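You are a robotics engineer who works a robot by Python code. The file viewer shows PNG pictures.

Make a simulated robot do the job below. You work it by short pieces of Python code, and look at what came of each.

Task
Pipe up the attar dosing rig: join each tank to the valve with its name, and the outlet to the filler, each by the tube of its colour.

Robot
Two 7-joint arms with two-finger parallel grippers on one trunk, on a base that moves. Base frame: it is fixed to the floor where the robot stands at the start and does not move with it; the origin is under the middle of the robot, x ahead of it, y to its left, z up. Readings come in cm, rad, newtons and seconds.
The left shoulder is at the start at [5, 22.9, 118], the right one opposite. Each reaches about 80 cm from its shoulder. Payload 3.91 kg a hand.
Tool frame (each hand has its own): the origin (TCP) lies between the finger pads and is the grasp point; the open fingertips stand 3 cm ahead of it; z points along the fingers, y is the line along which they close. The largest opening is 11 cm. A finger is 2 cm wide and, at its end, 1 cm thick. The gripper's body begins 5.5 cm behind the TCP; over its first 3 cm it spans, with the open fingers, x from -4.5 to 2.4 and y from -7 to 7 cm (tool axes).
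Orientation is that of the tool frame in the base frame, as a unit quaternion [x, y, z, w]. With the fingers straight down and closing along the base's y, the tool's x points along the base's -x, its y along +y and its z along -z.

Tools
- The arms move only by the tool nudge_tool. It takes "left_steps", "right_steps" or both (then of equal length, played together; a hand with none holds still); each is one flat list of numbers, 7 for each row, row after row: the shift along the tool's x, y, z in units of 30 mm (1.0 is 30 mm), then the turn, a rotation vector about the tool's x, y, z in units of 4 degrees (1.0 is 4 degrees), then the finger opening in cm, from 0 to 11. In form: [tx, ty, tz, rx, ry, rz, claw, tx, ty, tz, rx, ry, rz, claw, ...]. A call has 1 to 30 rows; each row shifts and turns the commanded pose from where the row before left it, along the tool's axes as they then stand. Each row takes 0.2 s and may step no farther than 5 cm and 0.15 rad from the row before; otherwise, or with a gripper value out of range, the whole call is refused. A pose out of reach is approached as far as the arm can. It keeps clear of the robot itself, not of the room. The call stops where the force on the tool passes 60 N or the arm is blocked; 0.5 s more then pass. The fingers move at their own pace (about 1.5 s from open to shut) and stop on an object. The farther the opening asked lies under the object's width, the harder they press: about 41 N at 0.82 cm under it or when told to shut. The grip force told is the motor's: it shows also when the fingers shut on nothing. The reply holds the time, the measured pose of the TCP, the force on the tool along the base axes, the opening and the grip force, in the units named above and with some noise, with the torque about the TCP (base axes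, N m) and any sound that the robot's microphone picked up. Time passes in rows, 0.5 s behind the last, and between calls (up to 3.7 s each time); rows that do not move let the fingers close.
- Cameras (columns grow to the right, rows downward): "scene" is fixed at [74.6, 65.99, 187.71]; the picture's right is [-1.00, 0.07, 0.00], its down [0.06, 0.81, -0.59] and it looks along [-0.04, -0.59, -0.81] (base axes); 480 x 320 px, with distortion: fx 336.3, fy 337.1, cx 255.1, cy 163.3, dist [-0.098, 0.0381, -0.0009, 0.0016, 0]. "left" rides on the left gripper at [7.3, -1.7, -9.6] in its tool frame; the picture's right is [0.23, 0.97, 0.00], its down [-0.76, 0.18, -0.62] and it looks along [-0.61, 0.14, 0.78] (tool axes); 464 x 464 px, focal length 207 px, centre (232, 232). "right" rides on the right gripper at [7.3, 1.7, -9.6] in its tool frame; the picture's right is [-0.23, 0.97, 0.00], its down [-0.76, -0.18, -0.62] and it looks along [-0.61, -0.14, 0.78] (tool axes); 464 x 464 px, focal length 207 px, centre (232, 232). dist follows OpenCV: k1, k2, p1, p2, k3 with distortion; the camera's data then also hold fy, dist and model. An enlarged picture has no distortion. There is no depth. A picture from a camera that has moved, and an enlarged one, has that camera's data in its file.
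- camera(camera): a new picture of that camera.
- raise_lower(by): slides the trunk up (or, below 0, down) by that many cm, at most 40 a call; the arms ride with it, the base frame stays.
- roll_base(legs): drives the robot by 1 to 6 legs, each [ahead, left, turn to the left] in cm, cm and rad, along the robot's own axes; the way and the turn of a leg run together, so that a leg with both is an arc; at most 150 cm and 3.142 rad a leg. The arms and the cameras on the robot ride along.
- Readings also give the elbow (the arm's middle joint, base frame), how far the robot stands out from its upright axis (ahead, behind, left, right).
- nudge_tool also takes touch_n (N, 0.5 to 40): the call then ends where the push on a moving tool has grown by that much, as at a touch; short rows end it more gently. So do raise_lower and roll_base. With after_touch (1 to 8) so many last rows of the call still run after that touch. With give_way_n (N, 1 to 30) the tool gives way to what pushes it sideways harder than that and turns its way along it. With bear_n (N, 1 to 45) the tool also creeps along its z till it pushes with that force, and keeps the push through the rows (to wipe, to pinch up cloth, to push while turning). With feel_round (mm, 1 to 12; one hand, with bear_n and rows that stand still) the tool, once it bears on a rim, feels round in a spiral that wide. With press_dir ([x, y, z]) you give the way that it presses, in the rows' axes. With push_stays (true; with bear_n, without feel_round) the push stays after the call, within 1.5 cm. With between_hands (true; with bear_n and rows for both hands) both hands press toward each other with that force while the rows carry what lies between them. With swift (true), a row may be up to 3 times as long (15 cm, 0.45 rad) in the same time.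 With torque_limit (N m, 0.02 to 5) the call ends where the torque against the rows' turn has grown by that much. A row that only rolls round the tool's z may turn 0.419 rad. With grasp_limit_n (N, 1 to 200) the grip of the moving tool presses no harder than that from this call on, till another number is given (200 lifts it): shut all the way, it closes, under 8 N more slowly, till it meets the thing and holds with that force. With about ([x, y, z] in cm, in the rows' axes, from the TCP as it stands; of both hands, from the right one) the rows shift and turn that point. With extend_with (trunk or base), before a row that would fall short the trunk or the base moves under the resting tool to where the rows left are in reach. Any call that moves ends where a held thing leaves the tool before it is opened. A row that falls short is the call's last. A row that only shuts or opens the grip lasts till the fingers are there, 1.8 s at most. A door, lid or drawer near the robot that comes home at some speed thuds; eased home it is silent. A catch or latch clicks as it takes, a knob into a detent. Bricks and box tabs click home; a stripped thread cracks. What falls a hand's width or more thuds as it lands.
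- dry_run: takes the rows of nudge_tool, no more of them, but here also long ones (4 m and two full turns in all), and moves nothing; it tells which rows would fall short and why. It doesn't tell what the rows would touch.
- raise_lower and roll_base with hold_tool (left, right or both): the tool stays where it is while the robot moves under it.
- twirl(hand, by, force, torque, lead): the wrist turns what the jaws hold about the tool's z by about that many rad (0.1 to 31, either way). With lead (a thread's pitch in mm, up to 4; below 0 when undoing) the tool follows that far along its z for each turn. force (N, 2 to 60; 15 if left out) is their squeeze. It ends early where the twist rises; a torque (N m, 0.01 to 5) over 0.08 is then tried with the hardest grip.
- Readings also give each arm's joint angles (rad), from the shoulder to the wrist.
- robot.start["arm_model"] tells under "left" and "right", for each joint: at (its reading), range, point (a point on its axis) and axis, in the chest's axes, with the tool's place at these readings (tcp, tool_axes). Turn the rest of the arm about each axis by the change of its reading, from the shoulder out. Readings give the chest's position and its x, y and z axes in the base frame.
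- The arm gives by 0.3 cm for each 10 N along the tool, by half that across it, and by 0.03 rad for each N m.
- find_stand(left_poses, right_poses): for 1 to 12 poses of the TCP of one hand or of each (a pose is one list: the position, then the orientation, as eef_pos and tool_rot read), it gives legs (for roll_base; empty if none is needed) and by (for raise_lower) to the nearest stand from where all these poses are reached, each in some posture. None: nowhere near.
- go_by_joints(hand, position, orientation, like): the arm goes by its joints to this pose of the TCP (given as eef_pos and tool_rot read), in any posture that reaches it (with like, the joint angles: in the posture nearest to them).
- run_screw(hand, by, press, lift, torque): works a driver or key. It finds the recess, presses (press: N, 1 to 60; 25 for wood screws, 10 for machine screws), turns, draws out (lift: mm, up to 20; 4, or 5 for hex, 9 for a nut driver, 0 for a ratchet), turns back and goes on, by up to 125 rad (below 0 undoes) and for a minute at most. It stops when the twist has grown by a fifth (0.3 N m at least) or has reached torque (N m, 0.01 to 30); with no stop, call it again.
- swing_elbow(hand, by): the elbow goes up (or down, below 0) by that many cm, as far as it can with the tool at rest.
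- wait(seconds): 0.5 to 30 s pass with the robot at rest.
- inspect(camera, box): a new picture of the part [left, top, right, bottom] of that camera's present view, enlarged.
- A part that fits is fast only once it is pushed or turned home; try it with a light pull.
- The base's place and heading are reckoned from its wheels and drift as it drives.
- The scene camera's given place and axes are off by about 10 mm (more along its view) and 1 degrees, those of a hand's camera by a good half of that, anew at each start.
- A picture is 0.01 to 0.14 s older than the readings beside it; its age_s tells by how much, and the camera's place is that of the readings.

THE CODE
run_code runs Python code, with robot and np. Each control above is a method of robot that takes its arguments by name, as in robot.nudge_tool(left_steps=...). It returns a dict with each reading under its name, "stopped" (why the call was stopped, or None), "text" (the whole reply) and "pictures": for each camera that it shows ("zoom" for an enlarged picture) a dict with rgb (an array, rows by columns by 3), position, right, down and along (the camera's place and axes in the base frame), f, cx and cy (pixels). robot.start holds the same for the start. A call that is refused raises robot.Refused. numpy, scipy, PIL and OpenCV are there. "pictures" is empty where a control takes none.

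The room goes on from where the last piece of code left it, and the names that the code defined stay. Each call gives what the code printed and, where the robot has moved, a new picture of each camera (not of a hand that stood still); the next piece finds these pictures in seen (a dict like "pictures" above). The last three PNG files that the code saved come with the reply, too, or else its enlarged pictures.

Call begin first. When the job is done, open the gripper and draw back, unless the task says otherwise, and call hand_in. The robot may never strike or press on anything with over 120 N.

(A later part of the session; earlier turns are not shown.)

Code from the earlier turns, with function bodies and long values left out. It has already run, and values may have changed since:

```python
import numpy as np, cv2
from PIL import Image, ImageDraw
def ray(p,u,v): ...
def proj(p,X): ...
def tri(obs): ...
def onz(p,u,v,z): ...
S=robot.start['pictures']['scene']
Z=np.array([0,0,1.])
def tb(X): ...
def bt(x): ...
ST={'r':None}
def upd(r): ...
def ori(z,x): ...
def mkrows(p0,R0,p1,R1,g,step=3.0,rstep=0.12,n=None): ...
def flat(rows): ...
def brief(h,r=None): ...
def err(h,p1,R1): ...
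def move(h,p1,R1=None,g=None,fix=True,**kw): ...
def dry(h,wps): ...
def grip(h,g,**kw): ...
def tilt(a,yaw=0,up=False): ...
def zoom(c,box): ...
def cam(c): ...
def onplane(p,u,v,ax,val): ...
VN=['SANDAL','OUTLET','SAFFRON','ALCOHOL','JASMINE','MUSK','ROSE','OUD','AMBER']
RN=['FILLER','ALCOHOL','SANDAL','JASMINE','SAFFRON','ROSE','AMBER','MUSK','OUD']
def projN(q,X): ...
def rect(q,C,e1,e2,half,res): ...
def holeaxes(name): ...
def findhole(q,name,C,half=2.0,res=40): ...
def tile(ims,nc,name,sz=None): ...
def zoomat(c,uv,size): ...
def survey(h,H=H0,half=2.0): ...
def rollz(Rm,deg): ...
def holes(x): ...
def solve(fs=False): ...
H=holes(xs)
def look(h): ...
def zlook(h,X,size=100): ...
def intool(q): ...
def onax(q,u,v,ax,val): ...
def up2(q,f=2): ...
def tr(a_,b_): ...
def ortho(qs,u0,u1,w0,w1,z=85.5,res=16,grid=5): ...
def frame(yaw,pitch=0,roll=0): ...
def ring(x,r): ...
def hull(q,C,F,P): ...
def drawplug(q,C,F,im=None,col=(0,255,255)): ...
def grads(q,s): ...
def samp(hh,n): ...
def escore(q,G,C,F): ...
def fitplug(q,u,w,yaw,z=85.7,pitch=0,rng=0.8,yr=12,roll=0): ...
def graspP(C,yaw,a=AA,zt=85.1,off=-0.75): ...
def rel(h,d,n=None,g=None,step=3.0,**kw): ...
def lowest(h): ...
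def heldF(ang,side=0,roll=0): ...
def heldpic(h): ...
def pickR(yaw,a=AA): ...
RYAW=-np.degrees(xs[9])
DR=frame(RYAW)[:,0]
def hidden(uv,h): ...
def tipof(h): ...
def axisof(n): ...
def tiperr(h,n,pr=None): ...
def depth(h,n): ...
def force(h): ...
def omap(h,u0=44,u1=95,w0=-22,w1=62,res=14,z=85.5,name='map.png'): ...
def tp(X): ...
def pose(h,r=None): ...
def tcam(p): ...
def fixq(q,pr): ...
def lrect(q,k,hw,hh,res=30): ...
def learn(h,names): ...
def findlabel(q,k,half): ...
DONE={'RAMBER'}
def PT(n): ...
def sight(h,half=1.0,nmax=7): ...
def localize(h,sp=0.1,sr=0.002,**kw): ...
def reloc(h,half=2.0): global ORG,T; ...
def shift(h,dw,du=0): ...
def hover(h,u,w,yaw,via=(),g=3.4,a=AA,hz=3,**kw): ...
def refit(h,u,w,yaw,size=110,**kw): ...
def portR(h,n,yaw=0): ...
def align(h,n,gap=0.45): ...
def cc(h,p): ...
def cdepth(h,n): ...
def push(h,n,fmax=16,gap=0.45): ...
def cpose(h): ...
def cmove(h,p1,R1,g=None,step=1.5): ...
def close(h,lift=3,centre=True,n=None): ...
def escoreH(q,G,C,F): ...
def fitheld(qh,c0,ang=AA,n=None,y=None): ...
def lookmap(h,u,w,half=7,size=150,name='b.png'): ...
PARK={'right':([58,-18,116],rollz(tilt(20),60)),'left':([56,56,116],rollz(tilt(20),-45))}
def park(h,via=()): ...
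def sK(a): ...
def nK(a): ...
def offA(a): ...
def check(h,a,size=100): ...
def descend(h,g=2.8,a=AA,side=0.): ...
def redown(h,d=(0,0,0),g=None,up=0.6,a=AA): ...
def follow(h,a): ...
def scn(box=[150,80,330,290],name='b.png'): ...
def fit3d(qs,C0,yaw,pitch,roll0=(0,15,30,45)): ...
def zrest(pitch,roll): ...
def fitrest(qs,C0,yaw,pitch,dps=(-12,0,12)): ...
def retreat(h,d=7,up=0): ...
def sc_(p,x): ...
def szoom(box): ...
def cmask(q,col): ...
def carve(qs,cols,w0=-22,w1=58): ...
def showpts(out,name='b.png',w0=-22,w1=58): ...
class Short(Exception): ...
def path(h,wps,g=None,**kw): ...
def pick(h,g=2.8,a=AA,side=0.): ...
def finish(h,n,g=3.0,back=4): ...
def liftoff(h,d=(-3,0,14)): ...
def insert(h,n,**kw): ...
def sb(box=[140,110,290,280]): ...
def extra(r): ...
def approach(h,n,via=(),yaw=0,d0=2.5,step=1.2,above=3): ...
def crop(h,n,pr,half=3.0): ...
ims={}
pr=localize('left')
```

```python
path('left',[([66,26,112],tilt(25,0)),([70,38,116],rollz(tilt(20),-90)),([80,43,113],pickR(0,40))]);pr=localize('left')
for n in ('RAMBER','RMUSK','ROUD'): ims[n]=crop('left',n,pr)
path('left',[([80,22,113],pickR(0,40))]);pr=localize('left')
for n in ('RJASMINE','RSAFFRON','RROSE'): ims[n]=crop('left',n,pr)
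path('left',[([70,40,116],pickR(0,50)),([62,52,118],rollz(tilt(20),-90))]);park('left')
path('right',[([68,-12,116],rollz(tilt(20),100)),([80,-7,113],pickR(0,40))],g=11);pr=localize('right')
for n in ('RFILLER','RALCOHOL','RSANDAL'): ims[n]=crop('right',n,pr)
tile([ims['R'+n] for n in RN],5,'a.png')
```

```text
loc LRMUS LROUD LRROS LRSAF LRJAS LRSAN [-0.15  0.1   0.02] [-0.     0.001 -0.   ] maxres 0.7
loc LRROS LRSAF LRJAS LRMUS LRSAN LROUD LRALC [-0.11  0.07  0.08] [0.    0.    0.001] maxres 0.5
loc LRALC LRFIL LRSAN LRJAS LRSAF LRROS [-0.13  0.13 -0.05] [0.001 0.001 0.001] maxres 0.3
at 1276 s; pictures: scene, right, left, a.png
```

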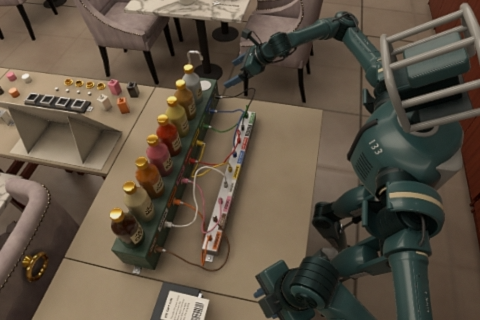

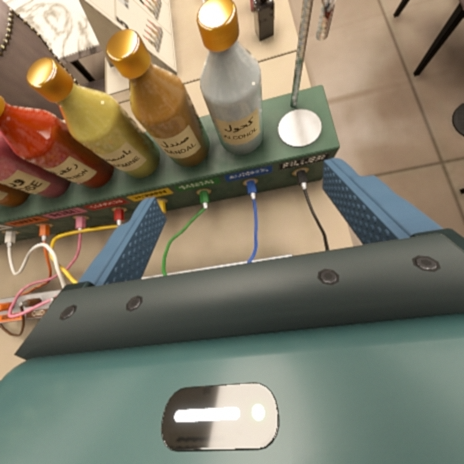

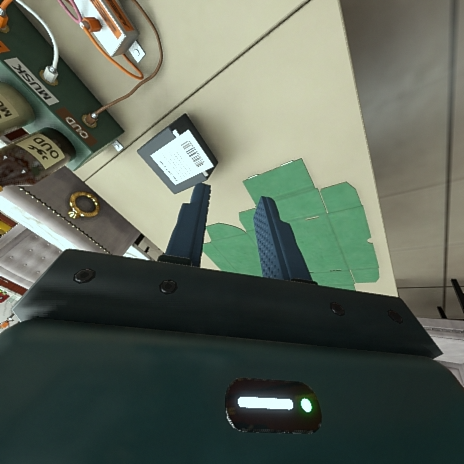

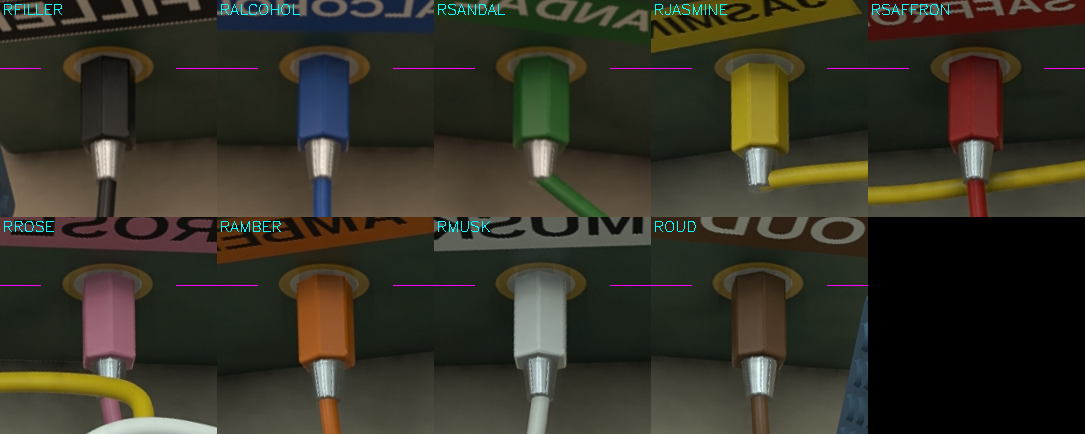

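```python
Rm=tilt(12,RYAW)
tgt=H['RJASMINE']-1.85*DR+[0,0,-0.6]
pT=tgt-3.05*Rm[:,2]
path('right',[([74,0,118],rollz(tilt(20),90)),([80,9.3,116],Rm),(pT+[-2,0,14],Rm),(pT+[-0.5,0,7],Rm)],g=3.0,touch_n=4);brief('right')
pr=localize('right');print(pr[0]-cpose('right')[0])
q=fixq(zlook('right',H['RJASMINE']-1.3*DR,100),pr)
Image.fromarray(drawplug(q,H['RJASMINE']-1.3*DR,frame(RYAW))).save('a.png');scn([160,70,290,200])
```

```text
right p [ 89.21   9.   100.63] z [ 0.207 -0.005 -0.978] x [-0.978  0.01  -0.207] F [ 0.2 -0.4  0.1] w 2.99 g 0.0 q [ 1.62  0.2  -1.62  0.85 -1.64  1.41 -2.47] el [ 60.  -7. 119.] stop None
loc LRJAS LRSAF LRSAN LRALC [0.01 0.01 0.02] [ 0. -0. -0.] maxres 0.1
[0.005 0.014 0.015]
at 1293 s; pictures: scene, right, a.png, b.png
```

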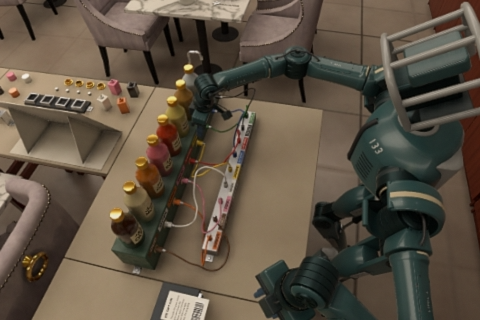

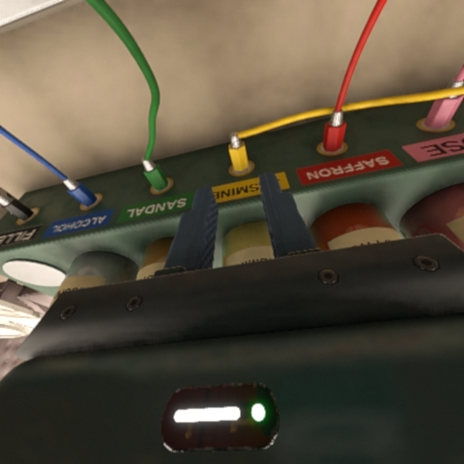

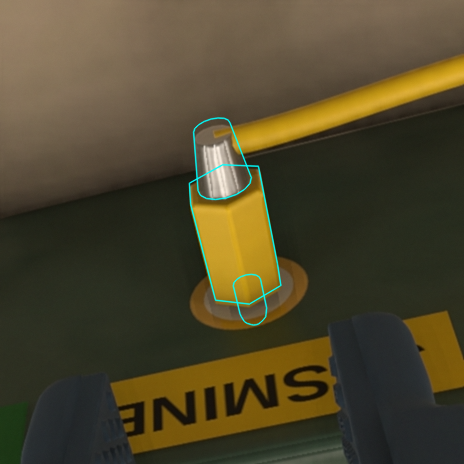

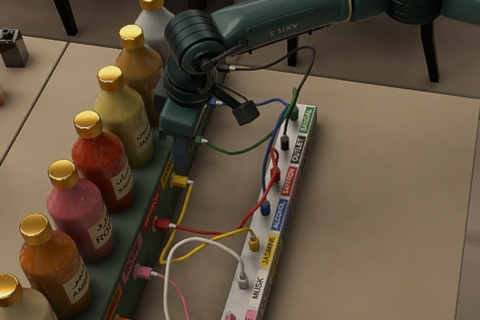

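```python
p,Rc_=pr
r=rel('right',pT+[0,0,3]-p,step=0.4,touch_n=3);print(r['stopped'])
pr=localize('right');p,Rc_=pr;print(pT-p)
if not r['stopped']:
    d=pT-p;r=rel('right',d,step=0.3,touch_n=3);brief('right')
    q=zlook('right',H['RJASMINE']-1.3*DR,90);Image.fromarray(drawplug(q,H['RJASMINE']-1.3*DR,frame(RYAW))).save('a.png')
```

```text
None
loc LRJAS LRSAF LRSAN LRALC [ 0.04  0.13 -0.06] [0.    0.    0.001] maxres 0.3
[ 0.022 -0.124 -3.021]
right p [89.84  9.44 93.55] z [ 0.208 -0.007 -0.978] x [-0.978  0.012 -0.208] F [-0.2  0.2 -0.2] w 2.99 g 0.1 q [ 1.5   0.16 -1.66  0.76 -1.68  1.29 -2.5 ] el [ 60.  -6. 115.] stop None
at 1298 s; pictures: scene, right, a.png
```

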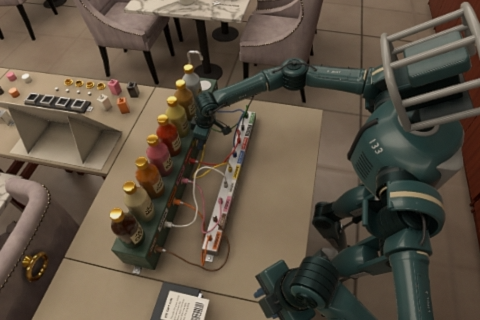

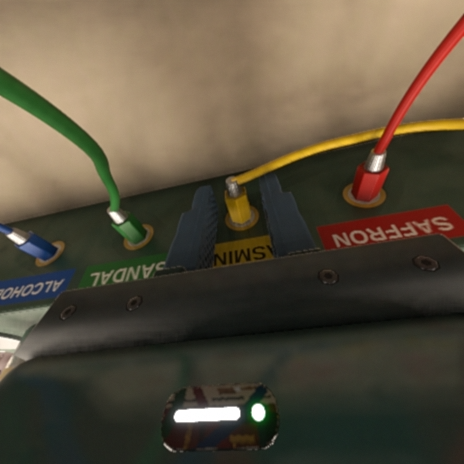

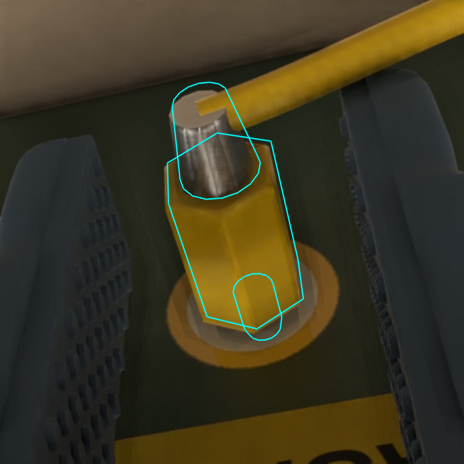

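```python
upd(robot.wait(seconds=.5));F0=force('right')
grip('right',0);upd(robot.wait(seconds=.5));print('after grip',(force('right')-F0).round(1),ST['r']['right_gripper_width'])
u0=cpose('right')[0]@DR
for i in range(14):
    r=rel('right',0.1*DR,n=1);F=force('right')-F0;print('%.2f'%(cpose('right')[0]@DR-u0),F.round(1))
    if -F@DR>17 or np.linalg.norm(F)>22: break
q=zlook('right',H['RJASMINE']-1.3*DR,90);Image.fromarray(q['rgb']).save('a.png')
```

```text
after grip [-0.7 -1.2  0.2] 1.46
0.03 [-2.9 -0.7  0.4]
0.14 [-4.5 -1.8 -0.1]
0.12 [-7.5 -1.7  0.4]
0.14 [-8.8 -2.7  1.8]
0.28 [-10.4  -3.3   0.9]
0.28 [-11.8  -2.2   1.7]
0.29 [-15.1  -4.4   2.9]
0.28 [-17.9  -4.3   3. ]
at 1303 s; pictures: scene, right, a.png
```

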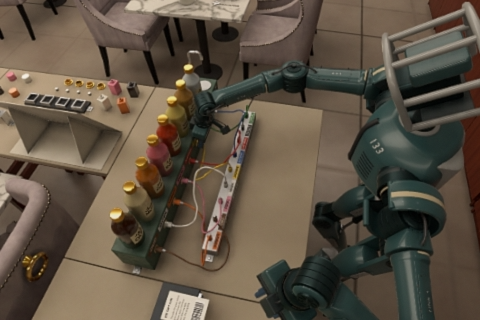

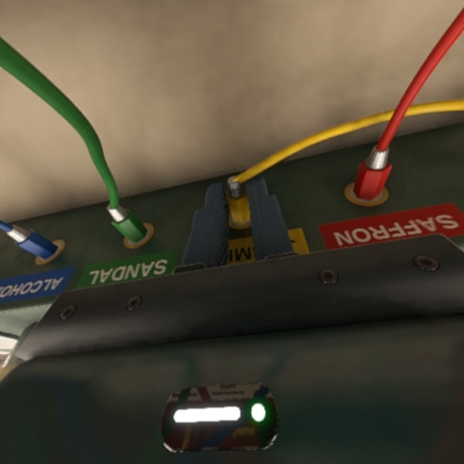

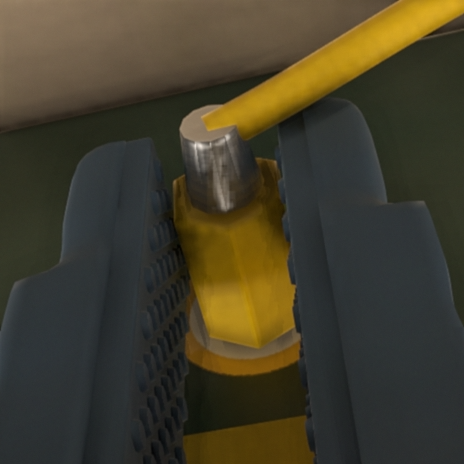

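```python
rel('right',-0.5*DR,n=3)
for i in range(9):
    rel('right',-0.08*DR,n=1);F=force('right')-F0;print('%.2f'%(cpose('right')[0]@DR-u0),F.round(1))
    if F@DR>2.5: break
rel('right',DR*(F@DR)/30,n=1);grip('right',3.0)
r=rel('right',[-0.3,0,7],step=0.3,touch_n=2.5);print(r['stopped'])
if not r['stopped']:
    liftoff('right',(-3,0,14))
    path('right',[([78,7,117],rollz(tilt(20),90)),([80,9,113],pickR(0,40))],g=11);pr=localize('right')
    for n in ('RALCOHOL','RSANDAL','RJASMINE','RSAFFRON','RROSE'): ims[n]=crop('right',n,pr)
    tile([ims['R'+n] for n in RN],5,'a.png')
```

```text
0.30 [-3.2 -3.   2. ]
0.30 [-1.7 -2.4  0.5]
0.30 [ 0.6 -1.4  0.1]
0.14 [ 2.5 -2.2  0.2]
None
loc LRJAS LRSAN LRSAF LRALC LRROS LRFIL LRMUS [ 0.    0.08 -0.03] [-0.     0.     0.001] maxres 0.5
at 1324 s; pictures: scene, right, a.png
```

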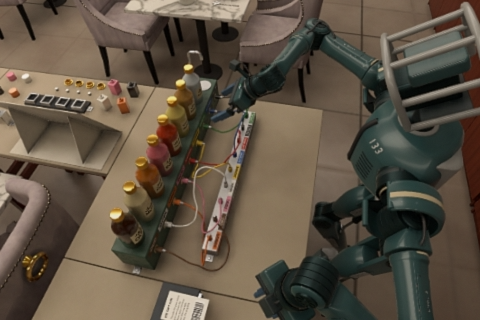

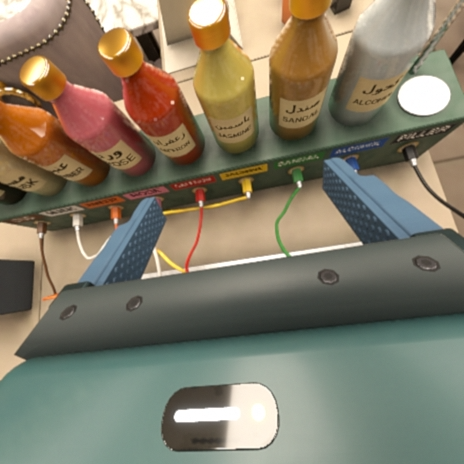

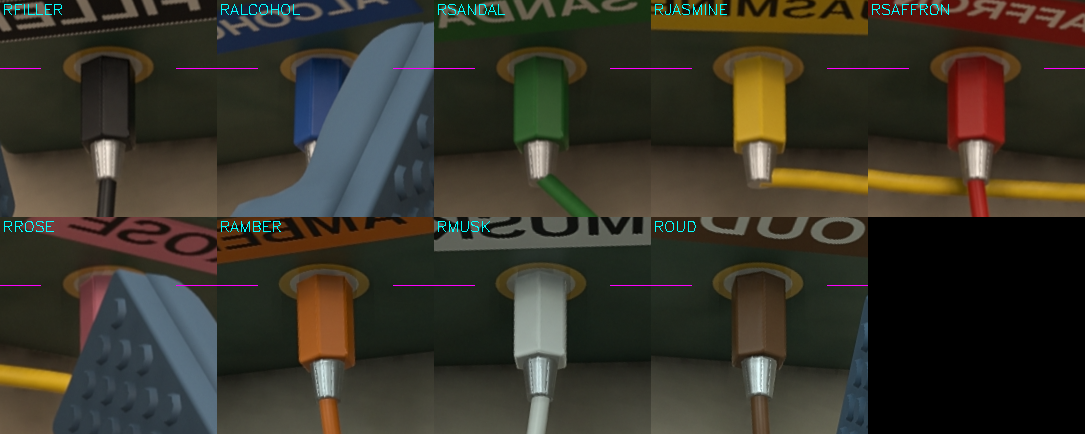

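```python
path('right',[([70,-4,118],pickR(0,50)),([60,-14,120],rollz(tilt(20),90)),([54,-20,122],rollz(tilt(15),60))],g=11)
path('left',[([54,62,122],rollz(tilt(15),-45))],g=11)
r=upd(robot.wait(seconds=10));extra(r);brief('left');brief('right')
tile([sb([150,50,290,170]),sb([130,130,270,230]),sb([105,190,265,300])],3,'a.png')
S2=robot.camera(camera='scene')['pictures']['scene']['rgb']
tile([S['rgb'],S2],2,'b.png')
```

```text
Traceback (most recent call last):
  File "code126", line 2, in <module>
    path('right',[([70,-4,118],pickR(0,50)),([60,-14,120],rollz(tilt(20),90)),([54,-20,122],rollz(tilt(15),60))],g=11)
    ~~~~^^^^^^^^^^^^^^^^^^^^^^^^^^^^^^^^^^^^^^^^^^^^^^^^^^^^^^^^^^^^^^^^^^^^^^^^^^^^^^^^^^^^^^^^^^^^^^^^^^^^^^^^^^^^^^
  File "code81", line 9, in path
    if 'every row is in' not in d: raise Short(d)
                                   ^^^^^^^^^^^^^^
Short: right hand would fall short: row 13 (row 13: joint 1, 6 at its end (1 is at the shoulder); short by 0.8 cm and 0.035 rad; another posture of the arm reaches the last pose; with extend_with the robot looks for a place from which the rows are in reach)
at 1324 s; pictures: scene
```

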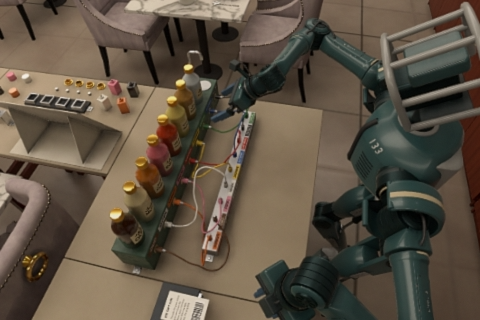

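```python
path('right',[([70,-4,118],pickR(0,50)),([62,-14,118],rollz(tilt(20),90)),PARK['right']],g=11)
grip('left',11)
r=upd(robot.wait(seconds=10));extra(r);brief('left');brief('right')
tile([sb([150,50,290,170]),sb([130,130,270,230]),sb([105,190,265,300])],3,'a.png')
S2=robot.camera(camera='scene')['pictures']['scene']['rgb']
tile([S['rgb'],S2],2,'b.png')
```

```text
left p [ 56.02  65.88 118.02] z [ 0.344 -0.003 -0.939] x [-0.668 -0.704 -0.242] F [ 0.6 -0.  -0.1] w 11.0 g 0.1 q [ 1.91  1.69 -1.22  2.   -1.42  1.88 -2.03] el [ 27.  73. 118.] stop None
right p [ 58.27 -21.82 118.05] z [ 0.342 -0.001 -0.94 ] x [-0.47   0.866 -0.172] F [0.3 0.2 0.9] w 11.0 g 0.1 q [ 1.92  1.59 -1.24  2.08 -1.41  1.86 -1.57] el [ 31. -34. 119.] stop None
at 1341 s; pictures: scene, right, left, a.png, b.png
```

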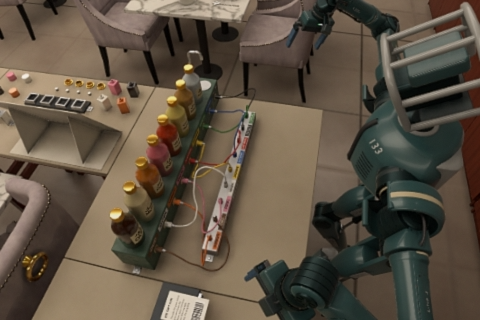

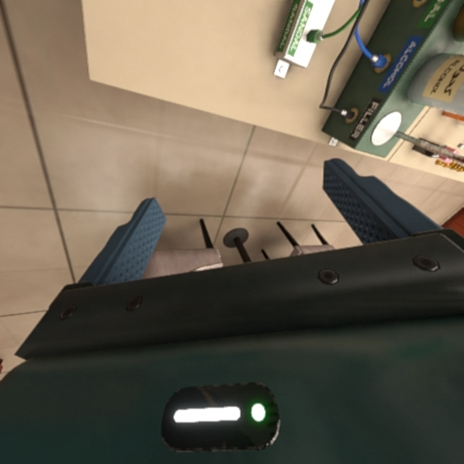

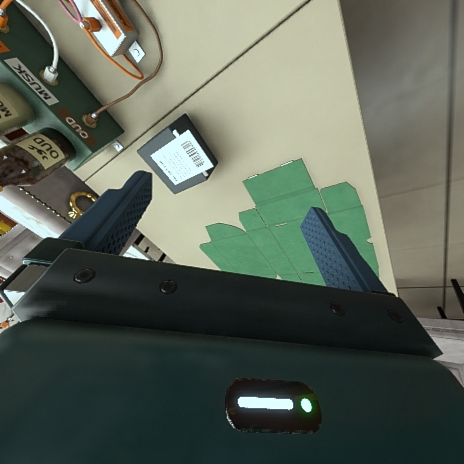

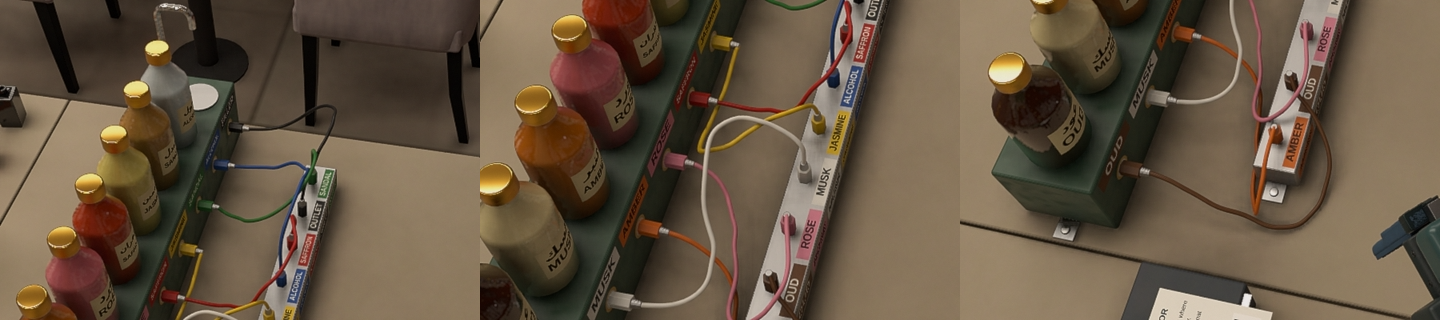

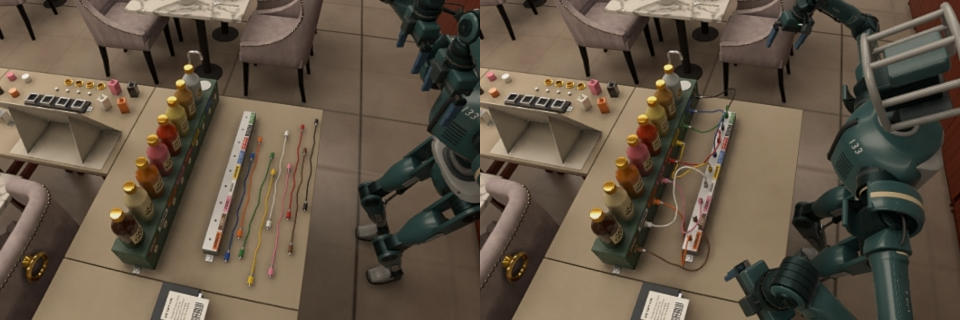

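Request:
hand_in()

```text
Handed in.
```

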